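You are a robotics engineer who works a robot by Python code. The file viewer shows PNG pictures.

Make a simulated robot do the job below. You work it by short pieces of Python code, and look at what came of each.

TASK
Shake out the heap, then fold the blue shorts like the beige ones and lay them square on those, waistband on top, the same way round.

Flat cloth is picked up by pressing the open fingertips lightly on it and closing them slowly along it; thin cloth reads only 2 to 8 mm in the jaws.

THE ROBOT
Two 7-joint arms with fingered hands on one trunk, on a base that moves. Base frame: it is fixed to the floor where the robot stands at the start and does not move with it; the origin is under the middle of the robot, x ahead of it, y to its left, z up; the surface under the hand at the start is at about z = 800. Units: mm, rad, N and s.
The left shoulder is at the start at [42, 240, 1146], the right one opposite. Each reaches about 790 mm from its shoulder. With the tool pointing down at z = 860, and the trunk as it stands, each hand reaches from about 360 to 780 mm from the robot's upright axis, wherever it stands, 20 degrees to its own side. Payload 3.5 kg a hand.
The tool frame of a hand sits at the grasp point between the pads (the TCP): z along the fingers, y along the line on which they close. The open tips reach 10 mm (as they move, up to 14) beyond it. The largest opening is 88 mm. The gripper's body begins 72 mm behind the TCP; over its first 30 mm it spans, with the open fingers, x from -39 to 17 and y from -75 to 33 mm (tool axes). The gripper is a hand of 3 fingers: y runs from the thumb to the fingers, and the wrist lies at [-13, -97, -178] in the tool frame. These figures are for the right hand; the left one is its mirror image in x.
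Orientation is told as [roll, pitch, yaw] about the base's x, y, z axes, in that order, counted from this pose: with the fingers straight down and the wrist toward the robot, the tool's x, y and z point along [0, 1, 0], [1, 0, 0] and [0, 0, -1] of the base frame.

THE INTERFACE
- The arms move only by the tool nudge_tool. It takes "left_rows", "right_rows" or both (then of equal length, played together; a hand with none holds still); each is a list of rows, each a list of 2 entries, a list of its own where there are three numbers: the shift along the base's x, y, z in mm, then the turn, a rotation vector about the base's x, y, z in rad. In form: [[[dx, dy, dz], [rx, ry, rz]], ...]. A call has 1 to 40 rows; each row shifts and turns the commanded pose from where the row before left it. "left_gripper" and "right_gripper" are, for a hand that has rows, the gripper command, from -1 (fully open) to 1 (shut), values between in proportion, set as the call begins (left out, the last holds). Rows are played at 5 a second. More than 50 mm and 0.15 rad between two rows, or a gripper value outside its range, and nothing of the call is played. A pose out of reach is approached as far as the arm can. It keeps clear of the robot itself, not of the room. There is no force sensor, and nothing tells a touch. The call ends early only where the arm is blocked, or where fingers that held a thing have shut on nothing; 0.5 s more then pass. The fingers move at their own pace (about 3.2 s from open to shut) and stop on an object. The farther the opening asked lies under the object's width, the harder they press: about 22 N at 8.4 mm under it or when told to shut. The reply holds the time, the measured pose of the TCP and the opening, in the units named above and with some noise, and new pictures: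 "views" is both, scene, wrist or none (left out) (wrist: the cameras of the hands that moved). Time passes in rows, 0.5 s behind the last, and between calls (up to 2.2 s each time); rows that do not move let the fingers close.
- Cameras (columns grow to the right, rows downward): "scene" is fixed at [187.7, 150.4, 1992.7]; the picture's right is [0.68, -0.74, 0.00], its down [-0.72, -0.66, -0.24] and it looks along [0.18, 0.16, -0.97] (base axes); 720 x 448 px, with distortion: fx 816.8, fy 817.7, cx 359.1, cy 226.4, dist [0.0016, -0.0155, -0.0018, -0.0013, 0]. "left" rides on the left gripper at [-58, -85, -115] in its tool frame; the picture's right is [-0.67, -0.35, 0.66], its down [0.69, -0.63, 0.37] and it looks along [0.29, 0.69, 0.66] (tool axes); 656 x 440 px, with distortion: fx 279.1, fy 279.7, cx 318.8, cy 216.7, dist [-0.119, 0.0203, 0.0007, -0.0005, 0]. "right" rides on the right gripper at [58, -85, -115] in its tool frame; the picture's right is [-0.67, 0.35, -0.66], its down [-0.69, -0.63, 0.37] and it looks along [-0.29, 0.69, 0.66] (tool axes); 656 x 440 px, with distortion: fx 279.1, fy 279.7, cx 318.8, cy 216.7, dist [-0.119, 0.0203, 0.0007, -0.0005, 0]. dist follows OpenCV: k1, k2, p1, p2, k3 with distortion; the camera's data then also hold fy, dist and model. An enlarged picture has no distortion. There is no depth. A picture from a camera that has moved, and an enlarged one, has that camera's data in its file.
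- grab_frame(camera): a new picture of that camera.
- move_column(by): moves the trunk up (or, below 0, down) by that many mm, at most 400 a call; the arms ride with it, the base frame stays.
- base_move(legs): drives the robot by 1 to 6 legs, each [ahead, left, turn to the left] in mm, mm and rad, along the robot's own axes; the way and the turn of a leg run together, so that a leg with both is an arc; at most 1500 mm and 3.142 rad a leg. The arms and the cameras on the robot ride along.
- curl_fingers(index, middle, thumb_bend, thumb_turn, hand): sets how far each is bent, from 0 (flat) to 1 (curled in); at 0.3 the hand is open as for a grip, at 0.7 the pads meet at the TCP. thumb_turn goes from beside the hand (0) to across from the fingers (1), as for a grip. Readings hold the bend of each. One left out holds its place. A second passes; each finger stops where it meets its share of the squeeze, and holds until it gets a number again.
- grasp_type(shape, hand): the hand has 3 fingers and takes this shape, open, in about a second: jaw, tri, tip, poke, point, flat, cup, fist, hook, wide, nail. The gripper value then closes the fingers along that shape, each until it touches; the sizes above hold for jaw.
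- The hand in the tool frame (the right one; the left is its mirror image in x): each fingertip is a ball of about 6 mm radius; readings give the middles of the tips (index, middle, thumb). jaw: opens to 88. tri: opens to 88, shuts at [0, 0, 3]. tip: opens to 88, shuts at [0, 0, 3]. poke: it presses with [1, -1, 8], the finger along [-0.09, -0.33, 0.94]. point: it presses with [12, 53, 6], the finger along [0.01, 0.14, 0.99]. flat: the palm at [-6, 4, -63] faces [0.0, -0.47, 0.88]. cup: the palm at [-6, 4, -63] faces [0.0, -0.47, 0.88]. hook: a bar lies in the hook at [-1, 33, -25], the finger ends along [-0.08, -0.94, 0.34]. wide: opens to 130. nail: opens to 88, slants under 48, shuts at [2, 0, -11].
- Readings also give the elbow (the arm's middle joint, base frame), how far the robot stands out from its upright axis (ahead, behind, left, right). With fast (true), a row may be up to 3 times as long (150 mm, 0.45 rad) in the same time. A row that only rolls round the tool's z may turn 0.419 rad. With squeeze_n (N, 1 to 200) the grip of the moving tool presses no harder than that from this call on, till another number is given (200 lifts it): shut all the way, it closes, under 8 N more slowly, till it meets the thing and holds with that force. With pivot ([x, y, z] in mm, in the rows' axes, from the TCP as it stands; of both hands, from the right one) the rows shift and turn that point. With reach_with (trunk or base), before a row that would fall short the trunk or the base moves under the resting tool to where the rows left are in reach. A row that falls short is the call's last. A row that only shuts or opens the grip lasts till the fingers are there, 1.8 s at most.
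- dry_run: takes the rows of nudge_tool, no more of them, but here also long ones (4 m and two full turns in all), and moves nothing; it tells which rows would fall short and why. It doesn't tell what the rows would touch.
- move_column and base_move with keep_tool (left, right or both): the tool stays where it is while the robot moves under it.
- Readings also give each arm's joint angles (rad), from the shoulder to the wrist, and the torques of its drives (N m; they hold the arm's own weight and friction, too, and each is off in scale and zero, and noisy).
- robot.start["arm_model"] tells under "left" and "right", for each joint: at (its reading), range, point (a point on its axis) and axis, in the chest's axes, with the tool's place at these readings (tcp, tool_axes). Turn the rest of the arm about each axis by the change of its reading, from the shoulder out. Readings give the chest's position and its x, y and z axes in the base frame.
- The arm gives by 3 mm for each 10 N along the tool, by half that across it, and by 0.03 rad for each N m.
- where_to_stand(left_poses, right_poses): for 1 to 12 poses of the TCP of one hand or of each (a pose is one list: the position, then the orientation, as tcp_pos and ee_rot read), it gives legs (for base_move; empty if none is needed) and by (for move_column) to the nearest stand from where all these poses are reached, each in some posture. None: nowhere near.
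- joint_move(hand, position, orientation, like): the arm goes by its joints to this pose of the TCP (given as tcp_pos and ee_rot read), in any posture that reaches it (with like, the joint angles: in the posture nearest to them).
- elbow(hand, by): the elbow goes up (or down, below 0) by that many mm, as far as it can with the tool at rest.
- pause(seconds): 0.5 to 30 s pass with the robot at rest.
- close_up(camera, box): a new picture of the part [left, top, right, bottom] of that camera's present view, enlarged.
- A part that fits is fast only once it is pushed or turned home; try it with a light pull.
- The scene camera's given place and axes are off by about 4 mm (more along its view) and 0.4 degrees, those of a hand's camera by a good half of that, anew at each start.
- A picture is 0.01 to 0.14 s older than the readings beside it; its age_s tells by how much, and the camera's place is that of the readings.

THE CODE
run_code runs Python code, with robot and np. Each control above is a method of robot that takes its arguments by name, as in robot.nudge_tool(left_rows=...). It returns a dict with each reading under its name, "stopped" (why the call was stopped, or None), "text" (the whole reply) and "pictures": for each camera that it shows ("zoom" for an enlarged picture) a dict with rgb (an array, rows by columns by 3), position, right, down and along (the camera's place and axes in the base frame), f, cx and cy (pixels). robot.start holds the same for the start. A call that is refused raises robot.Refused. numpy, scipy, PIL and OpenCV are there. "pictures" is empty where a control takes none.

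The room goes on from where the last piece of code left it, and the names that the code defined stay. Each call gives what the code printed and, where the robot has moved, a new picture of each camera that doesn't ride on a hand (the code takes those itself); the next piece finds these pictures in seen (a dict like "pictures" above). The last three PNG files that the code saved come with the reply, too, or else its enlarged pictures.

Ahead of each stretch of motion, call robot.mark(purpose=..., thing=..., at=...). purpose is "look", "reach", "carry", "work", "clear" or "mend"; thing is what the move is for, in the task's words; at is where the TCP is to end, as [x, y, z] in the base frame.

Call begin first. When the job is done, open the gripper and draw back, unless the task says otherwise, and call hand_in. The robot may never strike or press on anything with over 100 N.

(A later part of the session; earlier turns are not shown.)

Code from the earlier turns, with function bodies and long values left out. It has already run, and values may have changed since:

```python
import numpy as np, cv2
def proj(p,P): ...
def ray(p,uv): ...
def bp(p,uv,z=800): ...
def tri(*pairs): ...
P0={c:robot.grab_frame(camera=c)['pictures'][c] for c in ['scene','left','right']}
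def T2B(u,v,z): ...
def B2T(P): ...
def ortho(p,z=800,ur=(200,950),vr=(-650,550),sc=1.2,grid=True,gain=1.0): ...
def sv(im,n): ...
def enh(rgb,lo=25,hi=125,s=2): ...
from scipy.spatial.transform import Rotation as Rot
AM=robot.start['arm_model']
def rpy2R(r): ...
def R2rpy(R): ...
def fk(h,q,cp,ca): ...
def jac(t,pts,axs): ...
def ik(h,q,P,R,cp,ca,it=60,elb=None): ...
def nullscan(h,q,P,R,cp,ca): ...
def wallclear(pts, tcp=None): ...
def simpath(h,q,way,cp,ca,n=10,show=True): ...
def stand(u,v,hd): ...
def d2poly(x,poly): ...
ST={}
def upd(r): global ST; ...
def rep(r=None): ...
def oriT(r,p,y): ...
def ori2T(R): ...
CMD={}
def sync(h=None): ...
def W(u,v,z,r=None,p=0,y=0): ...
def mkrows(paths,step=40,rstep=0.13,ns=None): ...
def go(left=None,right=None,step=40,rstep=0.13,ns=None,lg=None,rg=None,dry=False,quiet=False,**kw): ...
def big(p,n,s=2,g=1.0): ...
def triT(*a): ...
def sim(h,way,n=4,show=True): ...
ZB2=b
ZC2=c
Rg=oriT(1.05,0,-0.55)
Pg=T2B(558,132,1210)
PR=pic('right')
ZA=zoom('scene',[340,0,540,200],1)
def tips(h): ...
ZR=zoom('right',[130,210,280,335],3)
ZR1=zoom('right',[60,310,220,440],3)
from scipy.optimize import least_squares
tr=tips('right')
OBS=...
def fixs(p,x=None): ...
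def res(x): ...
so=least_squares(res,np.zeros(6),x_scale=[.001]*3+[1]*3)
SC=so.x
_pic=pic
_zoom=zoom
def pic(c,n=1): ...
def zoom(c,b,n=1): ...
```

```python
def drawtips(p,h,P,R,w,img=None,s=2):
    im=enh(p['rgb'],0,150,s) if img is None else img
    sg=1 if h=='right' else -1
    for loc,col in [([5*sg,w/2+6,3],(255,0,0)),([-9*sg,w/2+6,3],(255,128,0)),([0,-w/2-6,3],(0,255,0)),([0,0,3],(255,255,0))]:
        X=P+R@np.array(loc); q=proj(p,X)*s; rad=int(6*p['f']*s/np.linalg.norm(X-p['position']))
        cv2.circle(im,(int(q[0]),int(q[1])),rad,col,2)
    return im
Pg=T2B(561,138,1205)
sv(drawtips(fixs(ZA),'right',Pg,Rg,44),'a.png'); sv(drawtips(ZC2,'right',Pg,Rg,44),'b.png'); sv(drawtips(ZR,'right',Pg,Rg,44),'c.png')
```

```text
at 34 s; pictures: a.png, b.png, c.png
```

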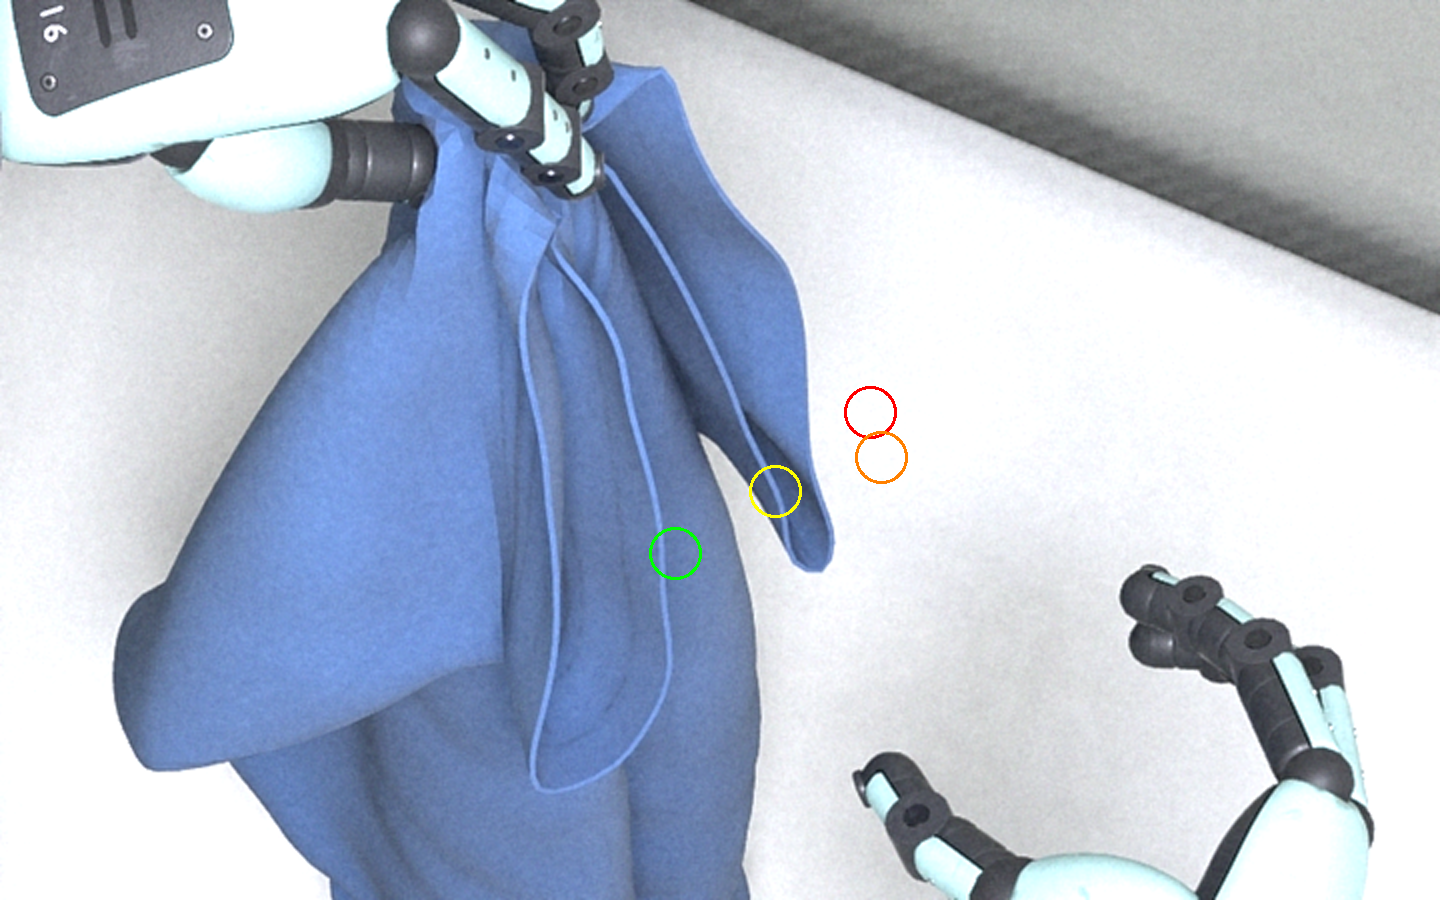

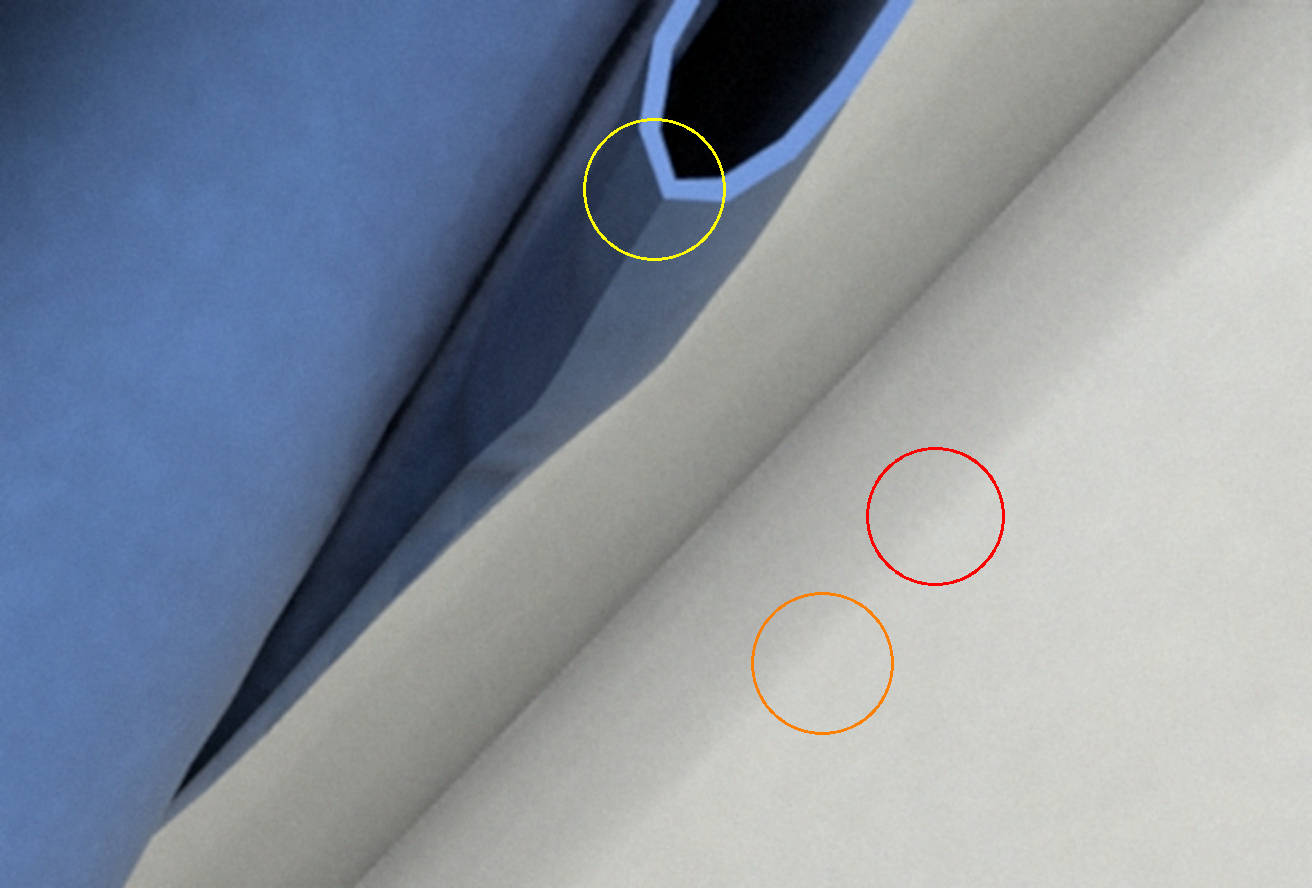

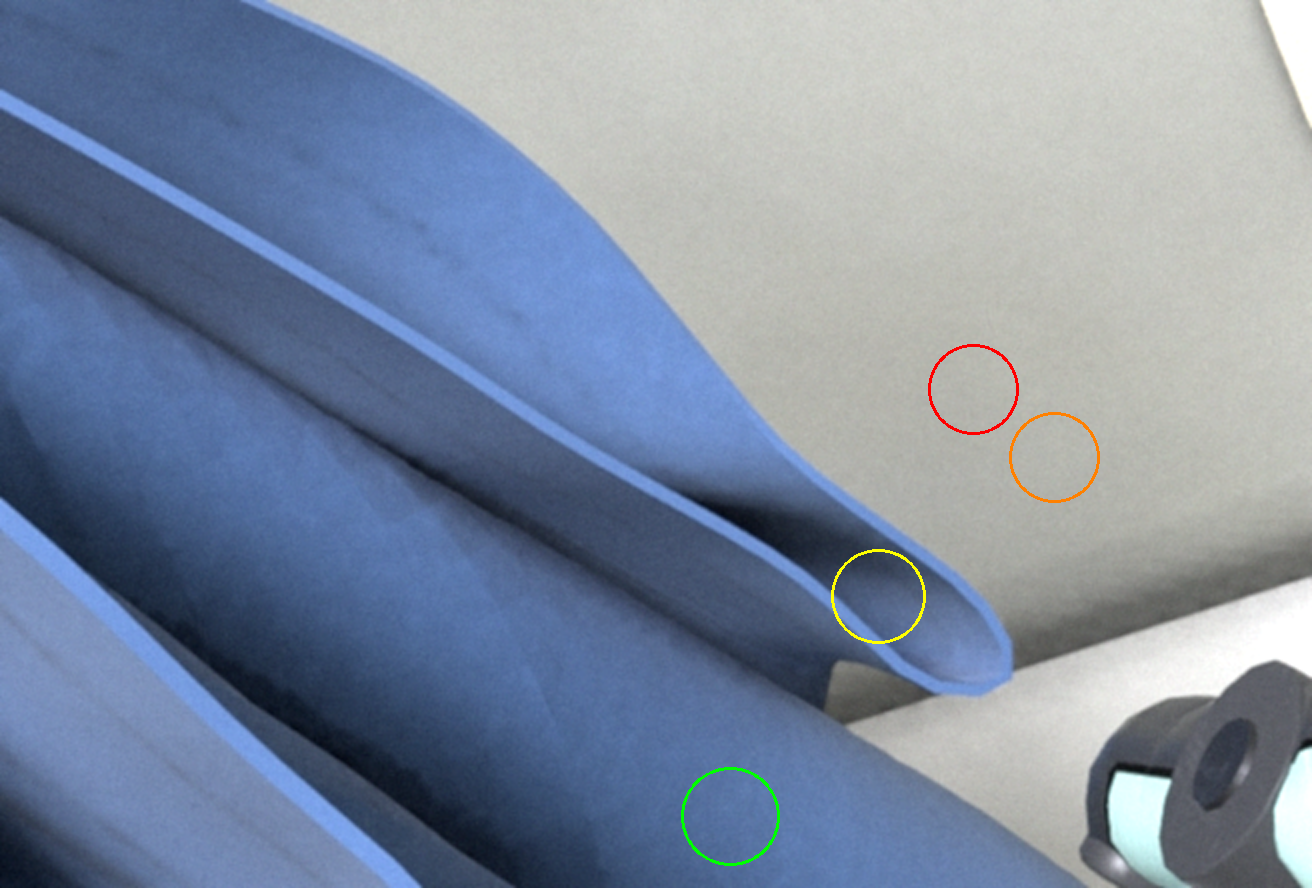

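```python
Pg=T2B(569,135,1208)
go(right=[(Pg-40*Rg[:,2],Rg),(Pg,Rg)],step=[16,13],rg=0.05)
PR=pic('right'); 
ZR=zoom('right',[180,170,420,400],1); sv(enh(ZR['rgb'],0,130),'a.png')
ZA=zoom('scene',[400,50,530,180],1); sv(enh(ZA['rgb'],10,170),'b.png')
```

```text
left tcp [ 548.8  199.2 1351.2] rot [ 0.    -0.798 -0.702] w 0.0 elb [ 352.  316. 1144.] clr 130 q [ 1.43  0.71  0.41  1.42  2.09 -2.06  0.4 ]
right tcp [ 569.4  134.7 1209.1] rot [ 1.049  0.    -0.255] w 41.4 elb [ 338. -234. 1311.] clr 301 q [ 2.21  0.43 -1.5   1.48 -2.61  1.34 -0.76]
t 36.5 base [  6. -44.] 0.297 chest [  20.  -45. 1147.]
["right joints allow a turn about the tool's z of: [1.745, -0.524]"]
at 37 s; pictures: scene, a.png, b.png
```

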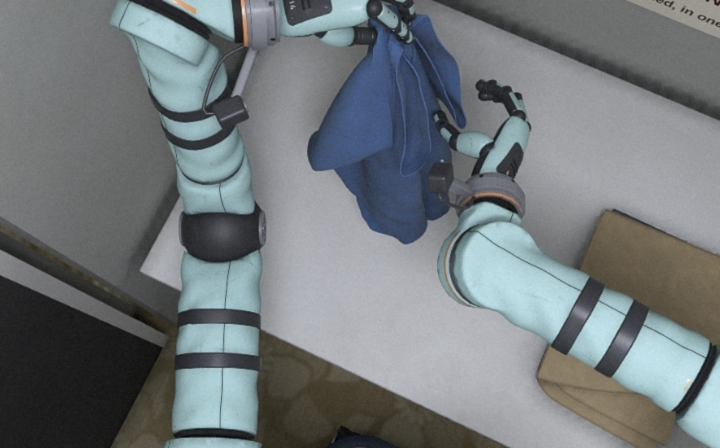

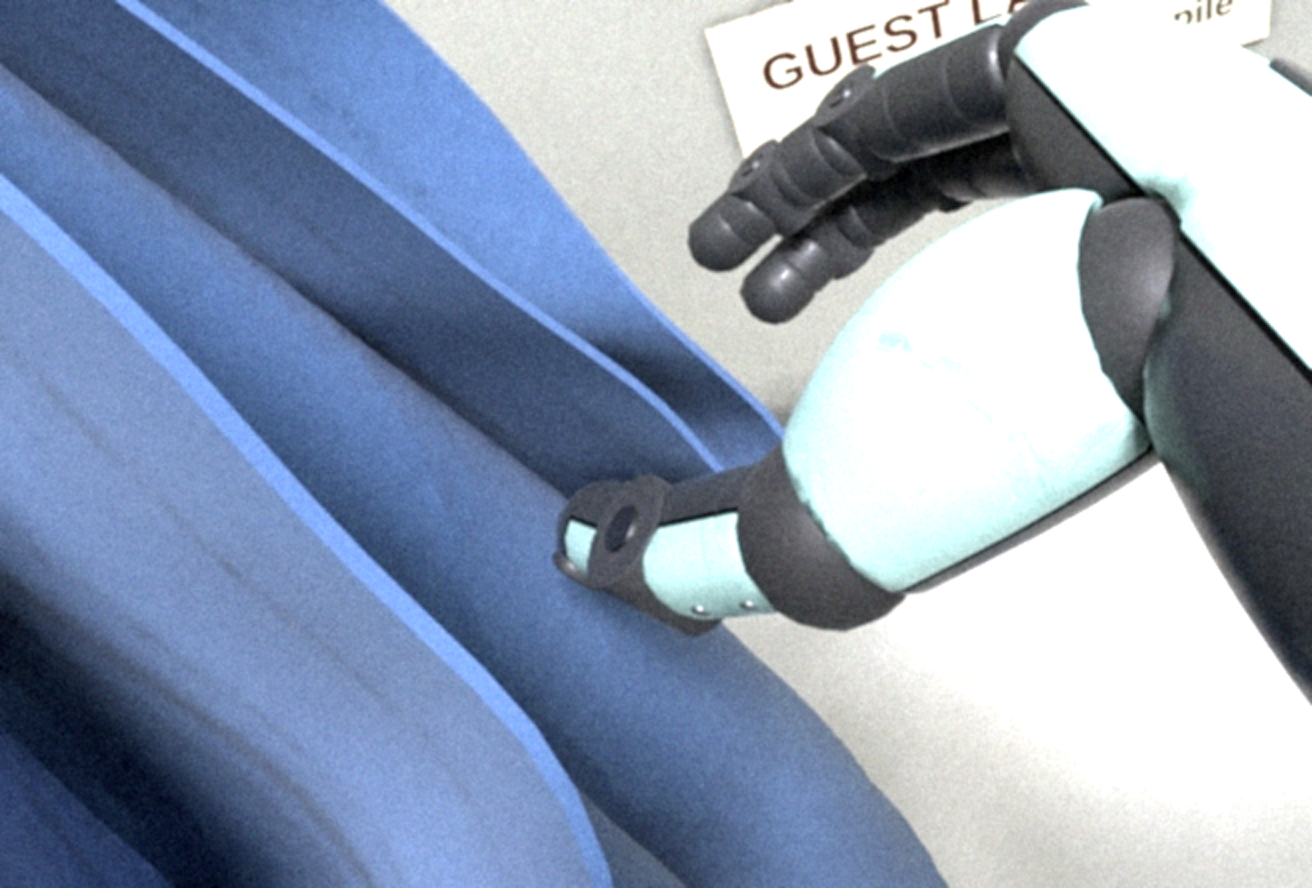

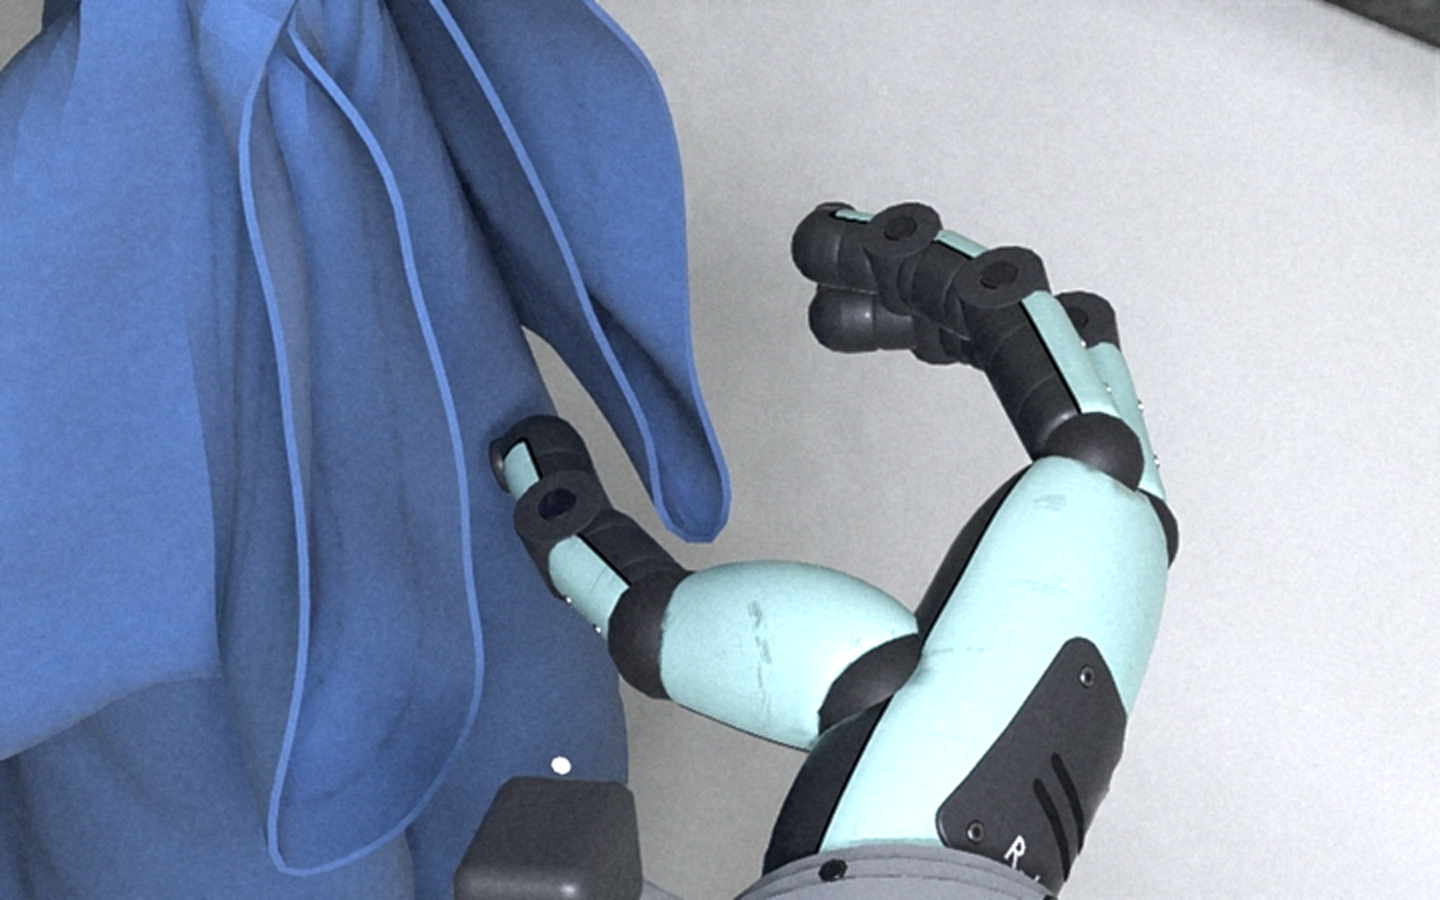

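```python
go(right=[(Pg,Rg)],ns=[2],rg=1)
print(ST['right_bend'],ST['right_fingertips'])
ZR=zoom('right',[180,170,420,400],1); sv(enh(ZR['rgb'],0,130),'a.png')
ZA=zoom('scene',[400,50,530,180],1); sv(enh(ZA['rgb'],10,170),'b.png')
```

```text
left tcp [ 548.8  199.1 1351.1] rot [ 0.    -0.798 -0.702] w 0.0 elb [ 352.  316. 1144.] clr 130 q [ 1.43  0.71  0.41  1.42  2.09 -2.06  0.4 ]
right tcp [ 569.2  134.7 1209.2] rot [ 1.051  0.    -0.255] w 0.0 elb [ 338. -234. 1311.] clr 301 q [ 2.21  0.43 -1.5   1.48 -2.61  1.34 -0.76]
t 39.7 base [  6. -44.] 0.297 chest [  20.  -45. 1147.]
["right joints allow a turn about the tool's z of: [1.745, -0.524]"]
[0.68, 0.7, 0.7, 1.0] [[4.9, 4.7, 3.6], [-7.5, 4.3, 3.7], [0.1, -6.7, 4.2]]
at 40 s; pictures: scene, a.png, b.png
```

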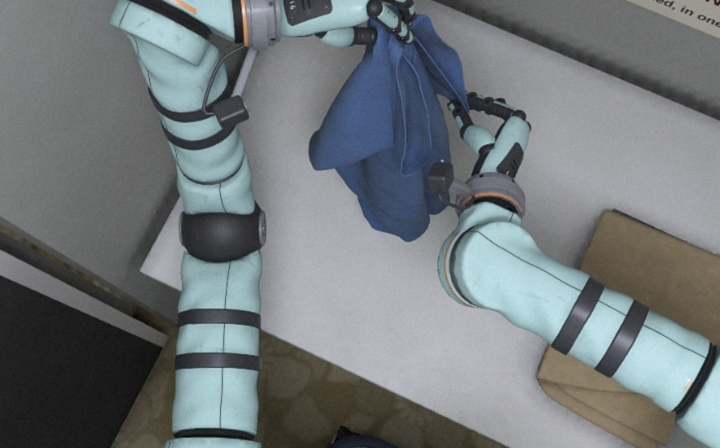

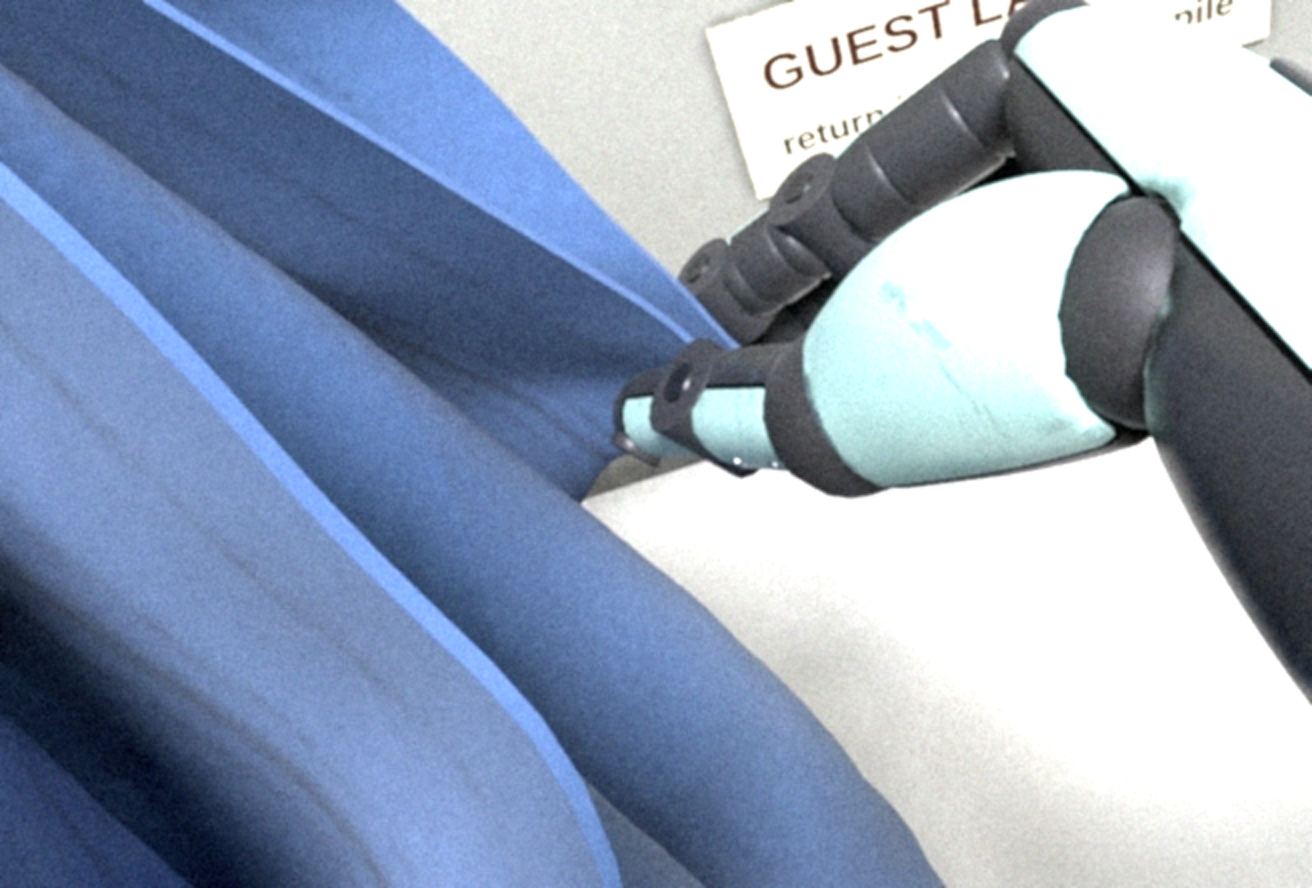

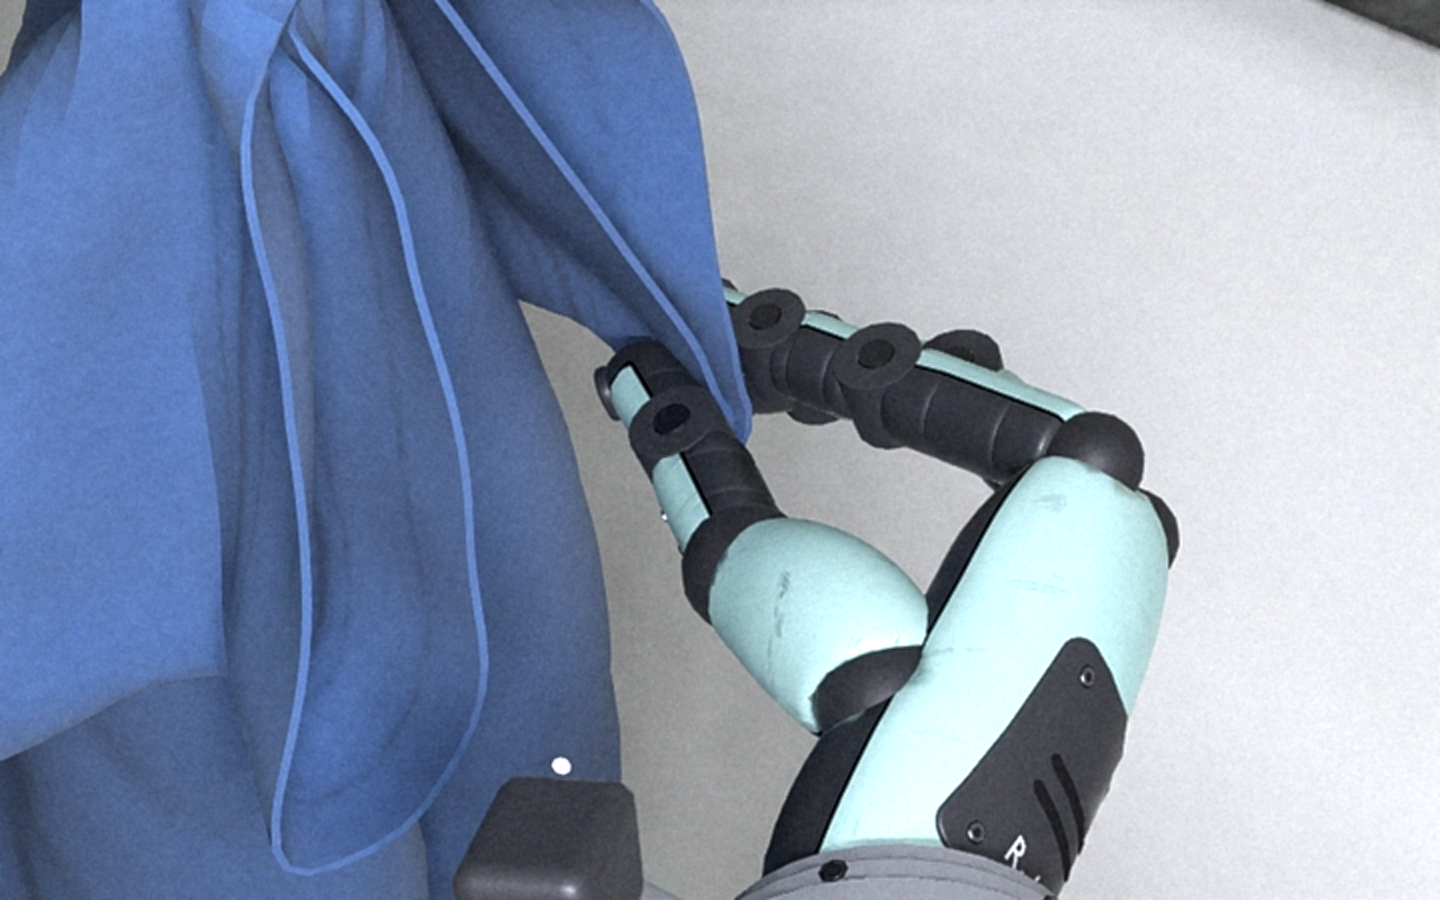

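```python
Rw=[W(575,78,1265,0.7,-0.15,-0.3),W(565,50,1350,0.3,-0.35,0.0),W(560,20,1410,0.0,-0.6,0.15)]
q,mc=sim('right',Rw,3)
last=None
for k,q,pts in nullscan('right',q,*Rw[-1],ST['chest position'],ST['chest axes'])[::4]:
    if last is not None and np.allclose(last,q,atol=1e-2): continue
    last=q; print('  ',k,np.round(q,2),np.round(B2T(pts[3])),round(wallclear(pts)))
Lw=[W(520,260,1340,-0.2,-0.7,-0.8),W(500,280,1130,-0.9,-0.1,0.1)]
q,mc=sim('left',Lw,4)
```

```text
[ 569.  115. 1230.] elb [ 336. -251. 1325.] clr 294 e 0.0 [ 2.24  0.49 -1.49  1.47 -2.47  1.28 -0.98]
   [ 572.   96. 1247.] elb [ 329. -264. 1337.] clr 287 e 0.0 [ 2.27  0.54 -1.49  1.44 -2.33  1.25 -1.22]
   [ 575.   78. 1265.] elb [ 322. -272. 1348.] clr 283 e 0.0 [ 2.31  0.58 -1.49  1.38 -2.19  1.24 -1.48]
   [ 572.   69. 1293.] elb [ 309. -269. 1364.] clr 285 e 0.0 [ 2.37  0.59 -1.51  1.31 -2.1   1.26 -1.72]
   [ 568.   59. 1322.] elb [ 297. -264. 1378.] clr 290 e 0.0 [ 2.44  0.58 -1.53  1.24 -2.03  1.29 -1.97]
   [ 565.   50. 1350.] elb [ 286. -256. 1390.] clr 296 e 0.0 [ 2.49  0.57 -1.54  1.15 -1.97  1.33 -2.22]
   [ 563.   40. 1370.] elb [ 275. -257. 1400.] clr 296 e 0.0 [ 2.54  0.58 -1.57  1.16 -2.01  1.33 -2.27]
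   [ 562.   30. 1390.] elb [ 264. -259. 1409.] clr 296 e 0.0 [ 2.59  0.59 -1.61  1.17 -2.05  1.33 -2.32]
   [ 560.   20. 1410.] elb [ 255. -262. 1417.] clr 295 e 0.0 [ 2.63  0.61 -1.64  1.19 -2.09  1.32 -2.37]
   -40 [ 2.25  0.48 -0.9   1.18 -2.86  1.83 -2.76] [ 326. -250. 1341.] 295
   -8 [ 2.34  0.54 -1.09  1.18 -2.65  1.71 -2.64] [ 310. -260. 1362.] 291
   -4 [ 2.48  0.6  -1.36  1.19 -2.37  1.52 -2.49] [ 285. -265. 1391.] 289
   1 [ 2.67  0.6  -1.71  1.19 -2.02  1.27 -2.35] [ 247. -259. 1423.] 298
   5 [ 2.81  0.56 -1.98  1.18 -1.73  1.07 -2.29] [ 215. -244. 1441.] 315
   9 [ 2.94  0.48 -2.25  1.18 -1.41  0.89 -2.29] [ 184. -221. 1452.] 335
   13 [ 2.97  0.45 -2.32  1.18 -1.31  0.84 -2.3 ] [ 177. -213. 1454.] 338
   [ 539.  213. 1350.] elb [ 347.  329. 1144.] clr 116 e 0.0 [ 1.41  0.76  0.41  1.41  2.14 -2.08  0.45]
   [ 533.  229. 1347.] elb [ 340.  343. 1144.] clr 101 e 0.0 [ 1.39  0.8   0.41  1.41  2.19 -2.11  0.5 ]
   [ 526.  244. 1343.] elb [ 332.  356. 1145.] clr 87 e 0.0 [ 1.37  0.85  0.41  1.39  2.24 -2.13  0.54]
   [ 520.  260. 1340.] elb [ 323.  368. 1147.] clr 72 e 0.0 [ 1.35  0.9   0.4   1.38  2.29 -2.15  0.58]
   [ 515.  265. 1288.] elb [ 302.  385. 1095.] clr 74 e 0.0 [ 1.13  0.9   0.45  1.57  2.22 -2.05  0.78]
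   [ 510.  270. 1235.] elb [ 275.  397. 1052.] clr 76 e 0.0 [ 0.93  0.89  0.48  1.71  2.14 -1.97  0.97]
   [ 505.  275. 1182.] elb [ 244.  405. 1016.] clr 75 e 0.0 [ 0.75  0.86  0.5   1.82  2.07 -1.91  1.16]
   [ 500.  280. 1130.] elb [212. 408. 987.] clr 73 e 0.0 [ 0.6   0.84  0.5   1.9   1.99 -1.87  1.35]
at 40 s; pictures: none, as the robot has not moved
```

```python
robot.mark(purpose='work',thing='shake out the heap',at=list(T2B(560,-20,1420)))
go(right=Rw[:2],step=30,quiet=True)
Lw=[CMD['left'],W(500,225,1350,-0.1,-0.8,-0.6),W(470,240,1180,-0.7,-0.2,0.1)]
Rw2=[CMD['right'],W(562,15,1385,0.15,-0.45,0.1),W(560,-20,1420,0.0,-0.6,0.15)]
q,mc=sim('left',Lw,4,False); q2,mc2=sim('right',Rw2,4,False); print(mc,mc2,np.round(q,2),np.round(q2,2))
go(left=Lw[:2],right=Rw2[:2],ns=[1,5],lg=-0.4)
PL=pic('left'); big(PL,'a.png',g=1.4); big(pic('right'),'b.png',g=1.4)
```

```text
["right joints allow a turn about the tool's z of: [0.698, -0.698]"]
77.54779812753252 263.03587407365836 [ 0.71  0.97  0.43  2.11  1.98 -1.98  1.58] [ 2.62  0.72 -1.62  1.27 -2.09  1.32 -2.41]
left tcp [ 499.2  224.7 1351.3] rot [-0.098 -0.796 -0.302] w 61.6 elb [ 324.  362. 1122.] clr 127 q [ 1.28  0.85  0.42  1.8   1.95 -2.    0.78]
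right tcp [ 562.6   15.2 1385.5] rot [ 0.15  -0.443  0.4  ] w 0.0 elb [ 268. -277. 1405.] clr 281 q [ 2.55  0.65 -1.56  1.17 -1.98  1.35 -2.4 ]
t 44.6 base [  6. -44.] 0.297 chest [  20.  -45. 1146.]
["left joints allow a turn about the tool's z of: [1.222, -1.745]", "right joints allow a turn about the tool's z of: [0.873, -0.524]"]
at 46 s; pictures: scene, a.png, b.png
```

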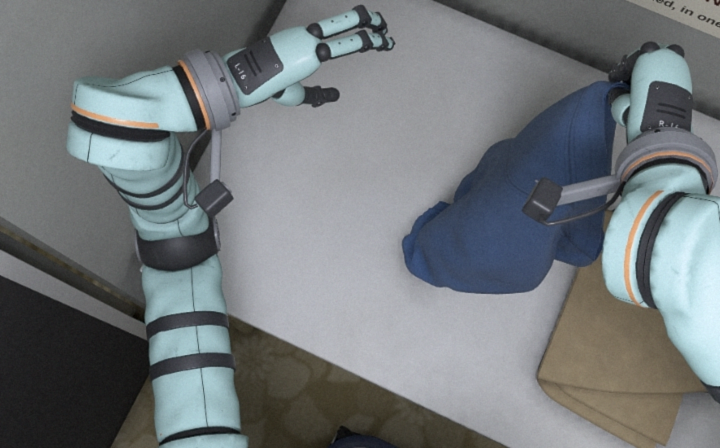

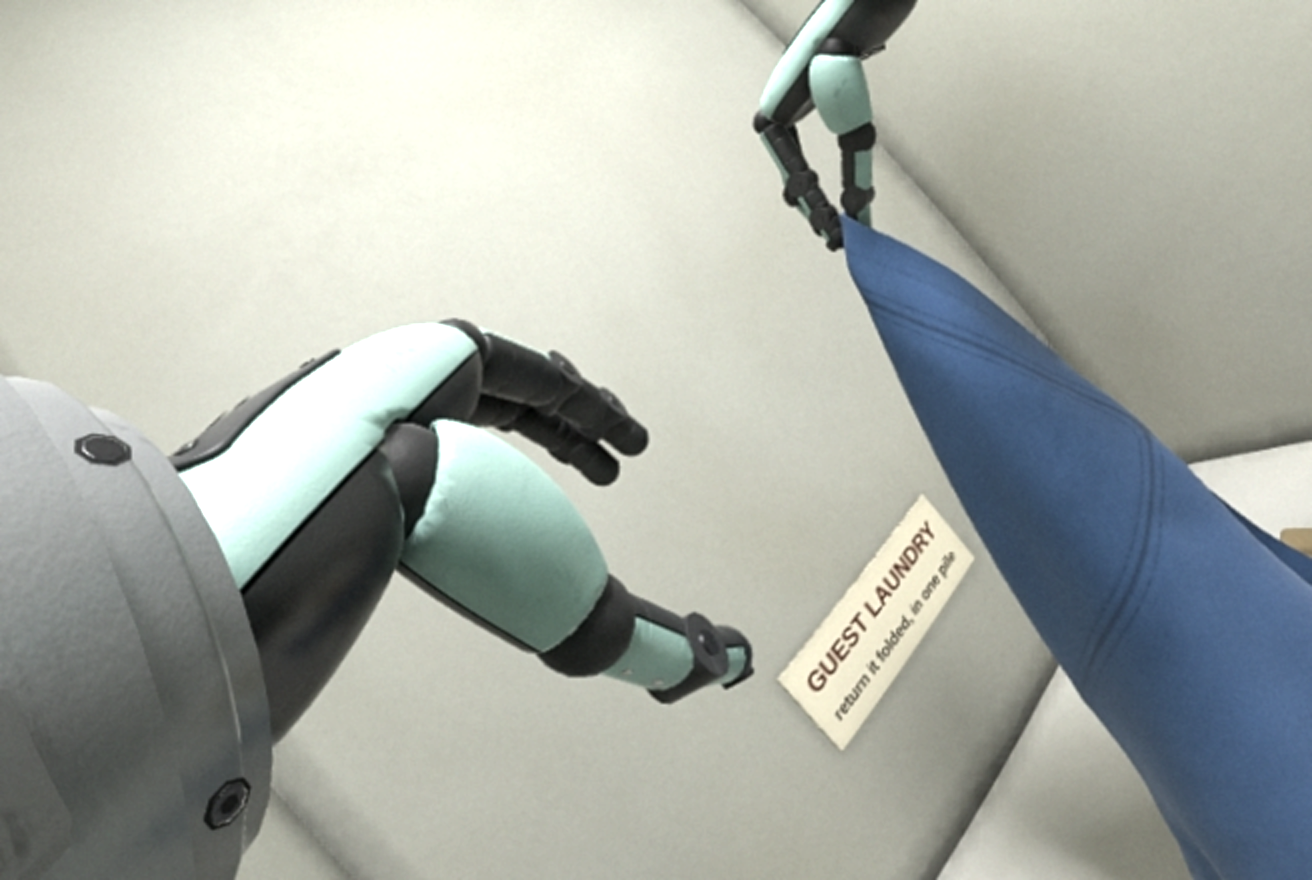

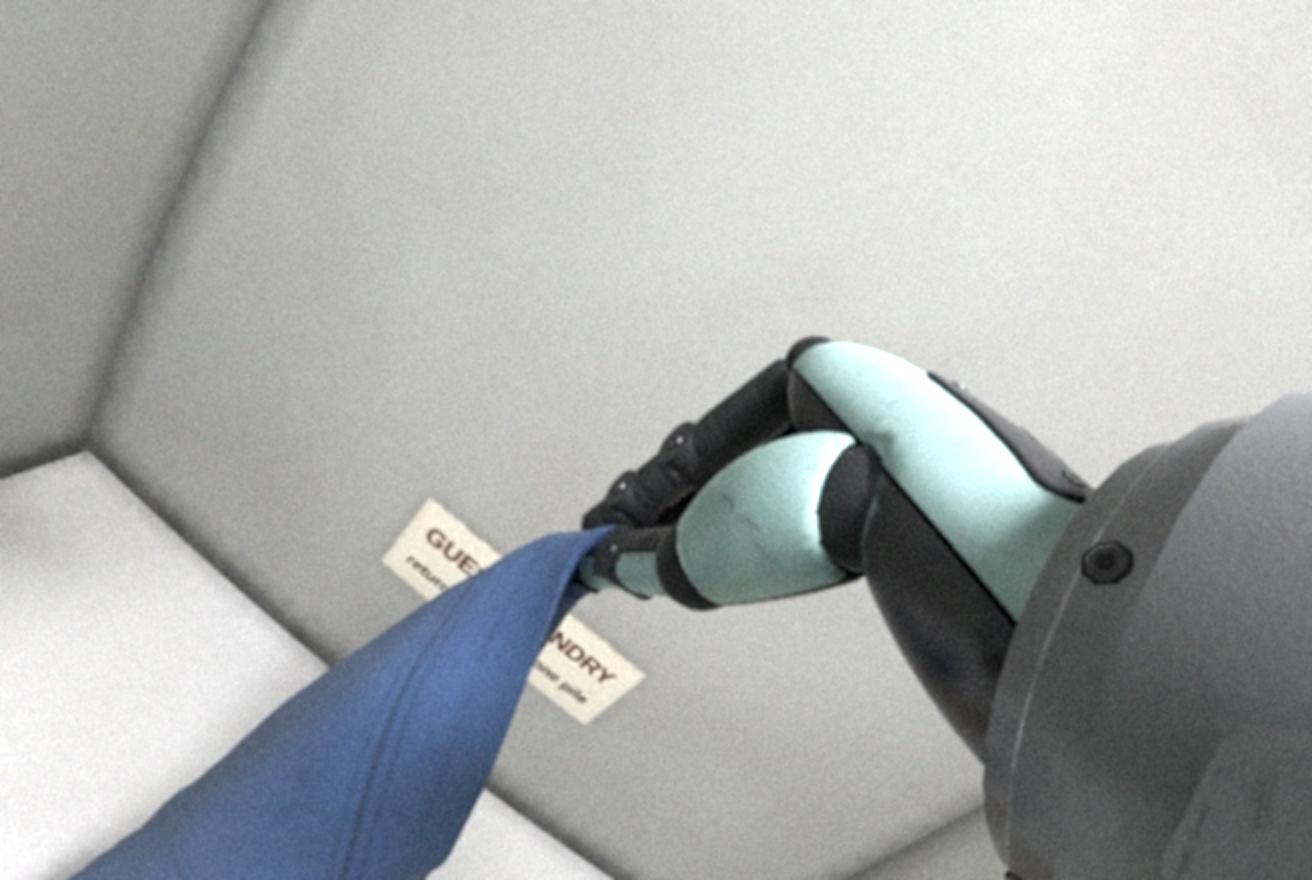

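```python
ZA=zoom('scene',[390,60,660,310],1); 
ZA=zoom('scene',[390,60,660,310],2); sv(enh(ZA['rgb'],10,130),'a.png')
PL=pic('left'); big(PL,'b.png',g=1.5)
```

```text
at 49 s; pictures: a.png, b.png
```

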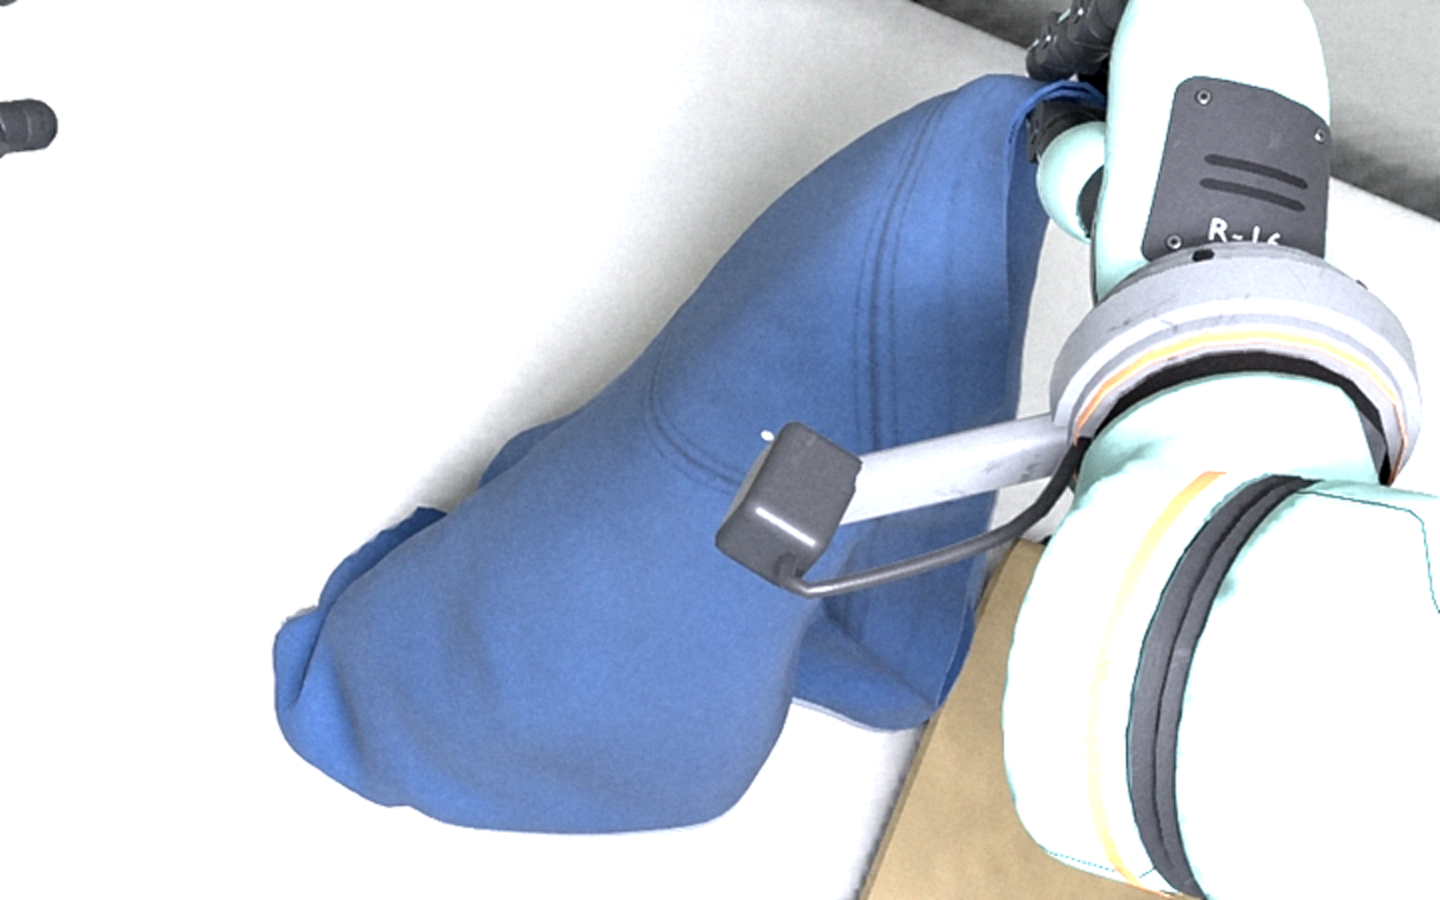

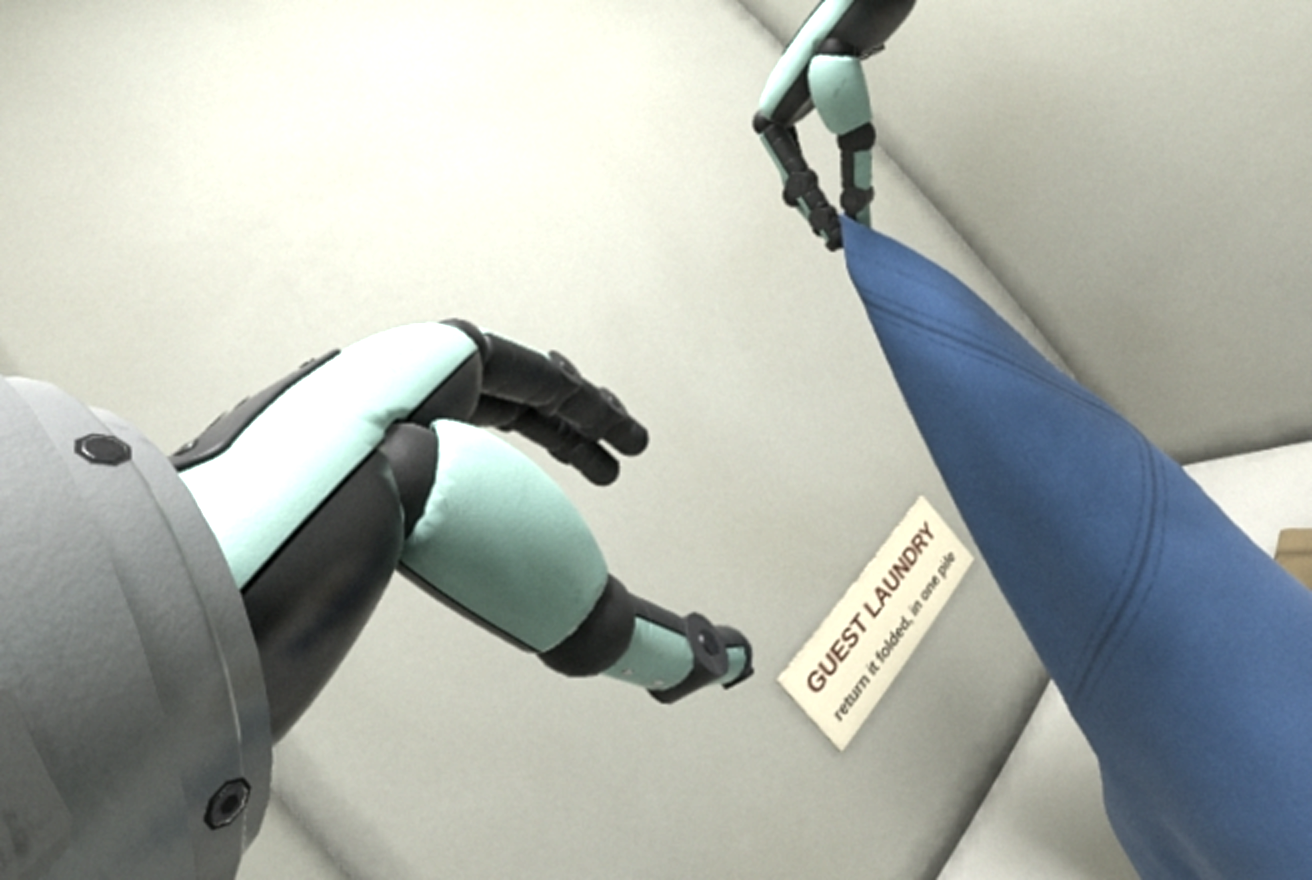

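```python
G=np.array(ST['right_tcp_pos'])
for z in (1020,1050,1080,1110):
    X=bp(ZA,(940/2,705/2),z); print(z,np.round(B2T(X)),round(np.linalg.norm(X-G)), np.round(B2T(bp(ZA,(845/2,630/2),z+10))))
print('leg on table',np.round(B2T(bp(ZA,(280/2,680/2),805))))
cp,ca=ST['chest position'],ST['chest axes']
def sweep(h,q,P,ro,pi,y0,y1,cp,ca,n=24):
    lim=np.array(AM[h]['range']); last=None
    for y in np.linspace(y0,y1,n):
        R=oriT(ro,pi,y); q,e,pts=ik(h,q,P,R,cp,ca,80)
        # drift along the null space away from the limits
        for k in range(6):
            t,Rt,pts,axs=fk(h,q,cp,ca); nv=np.linalg.svd(jac(t,pts,axs))[2][-1]
            g=1/(q-lim[:,0]+.02)**2-1/(lim[:,1]-q+.02)**2; st=np.clip(nv@g*0.01,-.05,.05)
            q2,e2,p2=ik(h,q+nv*st,P,R,cp,ca,30)
            if e2<=max(e,1e-3): q,e,pts=q2,e2,p2
        if e>5e-3: break
        last=(round(y,2),np.round(q,2).tolist(),np.round(B2T(pts[3])).tolist(),round(wallclear(pts)))
    return last
for v in (-150,-30):
  for ro,pi in [(0.15,-0.45),(0.5,-0.45),(0.15,-0.9),(0.5,-0.9),(0.5,0)]:
    print(v,ro,pi,sweep('right',np.array(ST['right_joint angles']),T2B(540,v,1450),ro,pi,0.1,-2.2,cp,ca))
```

```text
1020 [ 532.  -70. 1020.] 377 [ 540.  -30. 1030.]
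1050 [ 523.  -65. 1050.] 347 [ 530.  -26. 1060.]
1080 [ 513.  -61. 1080.] 319 [ 520.  -23. 1090.]
1110 [ 504.  -56. 1110.] 290 [ 510.  -19. 1120.]
leg on table [493. 147. 805.]
-150 0.15 -0.45 (np.float64(-1.1), [2.7, 0.24, -2.21, 0.36, -2.35, 2.37, -2.78], [247.0, -161.0, 1392.0], 341)
-150 0.5 -0.45 (np.float64(-1.5), [2.72, 0.25, -2.25, 0.5, -2.46, 2.46, -2.39], [241.0, -162.0, 1398.0], 342)
-150 0.15 -0.9 (np.float64(-1.3), [2.72, 0.18, -2.38, 0.64, -2.62, 2.41, -2.63], [242.0, -145.0, 1388.0], 347)
-150 0.5 -0.9 (np.float64(-1.7), [2.64, 0.08, -2.5, 0.47, -2.72, 2.54, -2.6], [258.0, -127.0, 1360.0], 351)
-150 0.5 0 None
-30 0.15 -0.45 (np.float64(-0.6), [2.72, 0.22, -1.79, 0.44, -2.28, 2.04, -2.66], [231.0, -148.0, 1398.0], 344)
-30 0.5 -0.45 (np.float64(-1.1), [2.69, 0.02, -1.9, 0.17, -2.45, 2.19, -2.42], [232.0, -100.0, 1361.0], 357)
-30 0.15 -0.9 (np.float64(-0.9), [2.76, 0.07, -2.13, 0.57, -2.49, 2.11, -2.47], [222.0, -112.0, 1379.0], 357)
-30 0.5 -0.9 (np.float64(-1.3), [2.67, -0.08, -2.26, 0.31, -2.54, 2.2, -2.42], [235.0, -82.0, 1339.0], 364)
-30 0.5 0 None
at 49 s; pictures: none, as the robot has not moved
```

```python
cp2=np.array(ST['chest position'])+[0,0,120]
way=[W(580,-90,1505,0.25,-0.6,-0.6),W(570,-110,1490,0.3,-0.7,-1.15),W(535,-30,1400,0.3,-0.7,-1.0),W(520,70,1380,0.3,-0.7,-0.75)]
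q,mc=simpath('right',ST['right_joint angles'],way,cp2,ST['chest axes'],3)
wl=[W(450,290,1300,-0.4,-0.5,-0.1),W(420,260,1130,-0.9,0,0.4)]
q,mc=simpath('left',ST['left_joint angles'],wl,cp2,ST['chest axes'],3)
```

```text
[ 567.  -22. 1507.] elb [ 256. -283. 1535.] clr 277 e 0.0 [ 2.62  0.67 -1.68  1.26 -2.11  1.44 -2.21]
   [ 573.  -56. 1506.] elb [ 245. -279. 1543.] clr 281 e 0.0 [ 2.67  0.67 -1.79  1.29 -2.21  1.57 -2.08]
   [ 580.  -90. 1505.] elb [ 238. -269. 1548.] clr 292 e 0.0 [ 2.71  0.63 -1.91  1.29 -2.28  1.7  -1.99]
   [ 577.  -97. 1500.] elb [ 234. -238. 1547.] clr 315 e 0.0 [ 2.74  0.53 -2.    1.22 -2.31  1.84 -1.97]
   [ 573. -103. 1495.] elb [ 233. -207. 1541.] clr 329 e 0.0 [ 2.76  0.42 -2.11  1.13 -2.32  1.98 -1.98]
   [ 570. -110. 1490.] elb [ 236. -174. 1528.] clr 339 e 0.0 [ 2.75  0.3  -2.22  1.   -2.32  2.12 -2.04]
   [ 558.  -83. 1460.] elb [ 232. -170. 1528.] clr 340 e 0.0 [ 2.76  0.29 -2.17  1.11 -2.32  2.13 -1.93]
   [ 547.  -57. 1430.] elb [ 231. -162. 1525.] clr 342 e 0.0 [ 2.75  0.26 -2.12  1.2  -2.33  2.13 -1.83]
   [ 535.  -30. 1400.] elb [ 232. -151. 1519.] clr 344 e 0.0 [ 2.74  0.22 -2.08  1.26 -2.34  2.14 -1.75]
   [ 530.    3. 1393.] elb [ 232. -139. 1512.] clr 347 e 0.0 [ 2.73  0.18 -2.03  1.23 -2.34  2.1  -1.74]
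   [ 525.   37. 1387.] elb [ 231. -126. 1504.] clr 351 e 0.0 [ 2.72  0.13 -1.98  1.19 -2.35  2.06 -1.73]
   [ 520.   70. 1380.] elb [ 230. -113. 1494.] clr 352 e 0.0 [ 2.71  0.08 -1.93  1.14 -2.37  2.02 -1.72]
   [ 481.  245. 1416.] elb [ 294.  388. 1198.] clr 104 e 0.0 [ 1.06  0.89  0.49  1.96  1.97 -2.01  0.93]
   [ 465.  267. 1358.] elb [ 257.  406. 1157.] clr 88 e 0.0 [ 0.84  0.89  0.58  2.08  1.98 -2.03  1.04]
   [ 450.  290. 1300.] elb [ 216.  413. 1119.] clr 79 e 0.0 [ 0.64  0.86  0.66  2.17  1.97 -2.05  1.12]
   [ 440.  280. 1243.] elb [ 183.  398. 1073.] clr 96 e 0.0 [ 0.48  0.75  0.67  2.28  1.88 -2.01  1.3 ]
   [ 430.  270. 1187.] elb [ 146.  371. 1032.] clr 123 e 0.0 [ 0.33  0.6   0.66  2.35  1.78 -1.98  1.44]
   [ 420.  260. 1130.] elb [109. 332. 997.] clr 140 e 0.0 [ 0.21  0.43  0.63  2.39  1.67 -1.95  1.53]
at 49 s; pictures: none, as the robot has not moved
```

```python
robot.mark(purpose='work',thing='turn the free waistband end of the blue shorts to the left hand',at=list(T2B(530,50,1390)))
r=robot.move_column(by=120); rep(r); sync()
way=[W(580,-80,1505,0.25,-0.6,-0.55),W(575,-115,1495,0.3,-0.7,-1.15)]
wl=[W(465,255,1330,-0.35,-0.55,-0.3),W(445,265,1200,-0.7,-0.2,0.1)]
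go(left=wl,right=way,dry=True)
```

```text
left tcp [ 499.1  224.2 1470.2] rot [-0.108 -0.798 -0.297] w 61.6 elb [ 209.  443. 1294.] clr 63 q [ 1.09  1.27 -0.04  1.7   2.02 -1.25  0.44]
right tcp [ 562.8   14.9 1504.8] rot [ 0.148 -0.45   0.4  ] w 0.0 elb [ 240. -261. 1524.] clr 299 q [ 2.43  0.57 -1.63  1.04 -1.87  1.23 -2.44]
t 50.8 base [  6. -44.] 0.297 chest [ -13.  -44. 1268.]
10 rows: every row is in reach
at 51 s; pictures: scene
```

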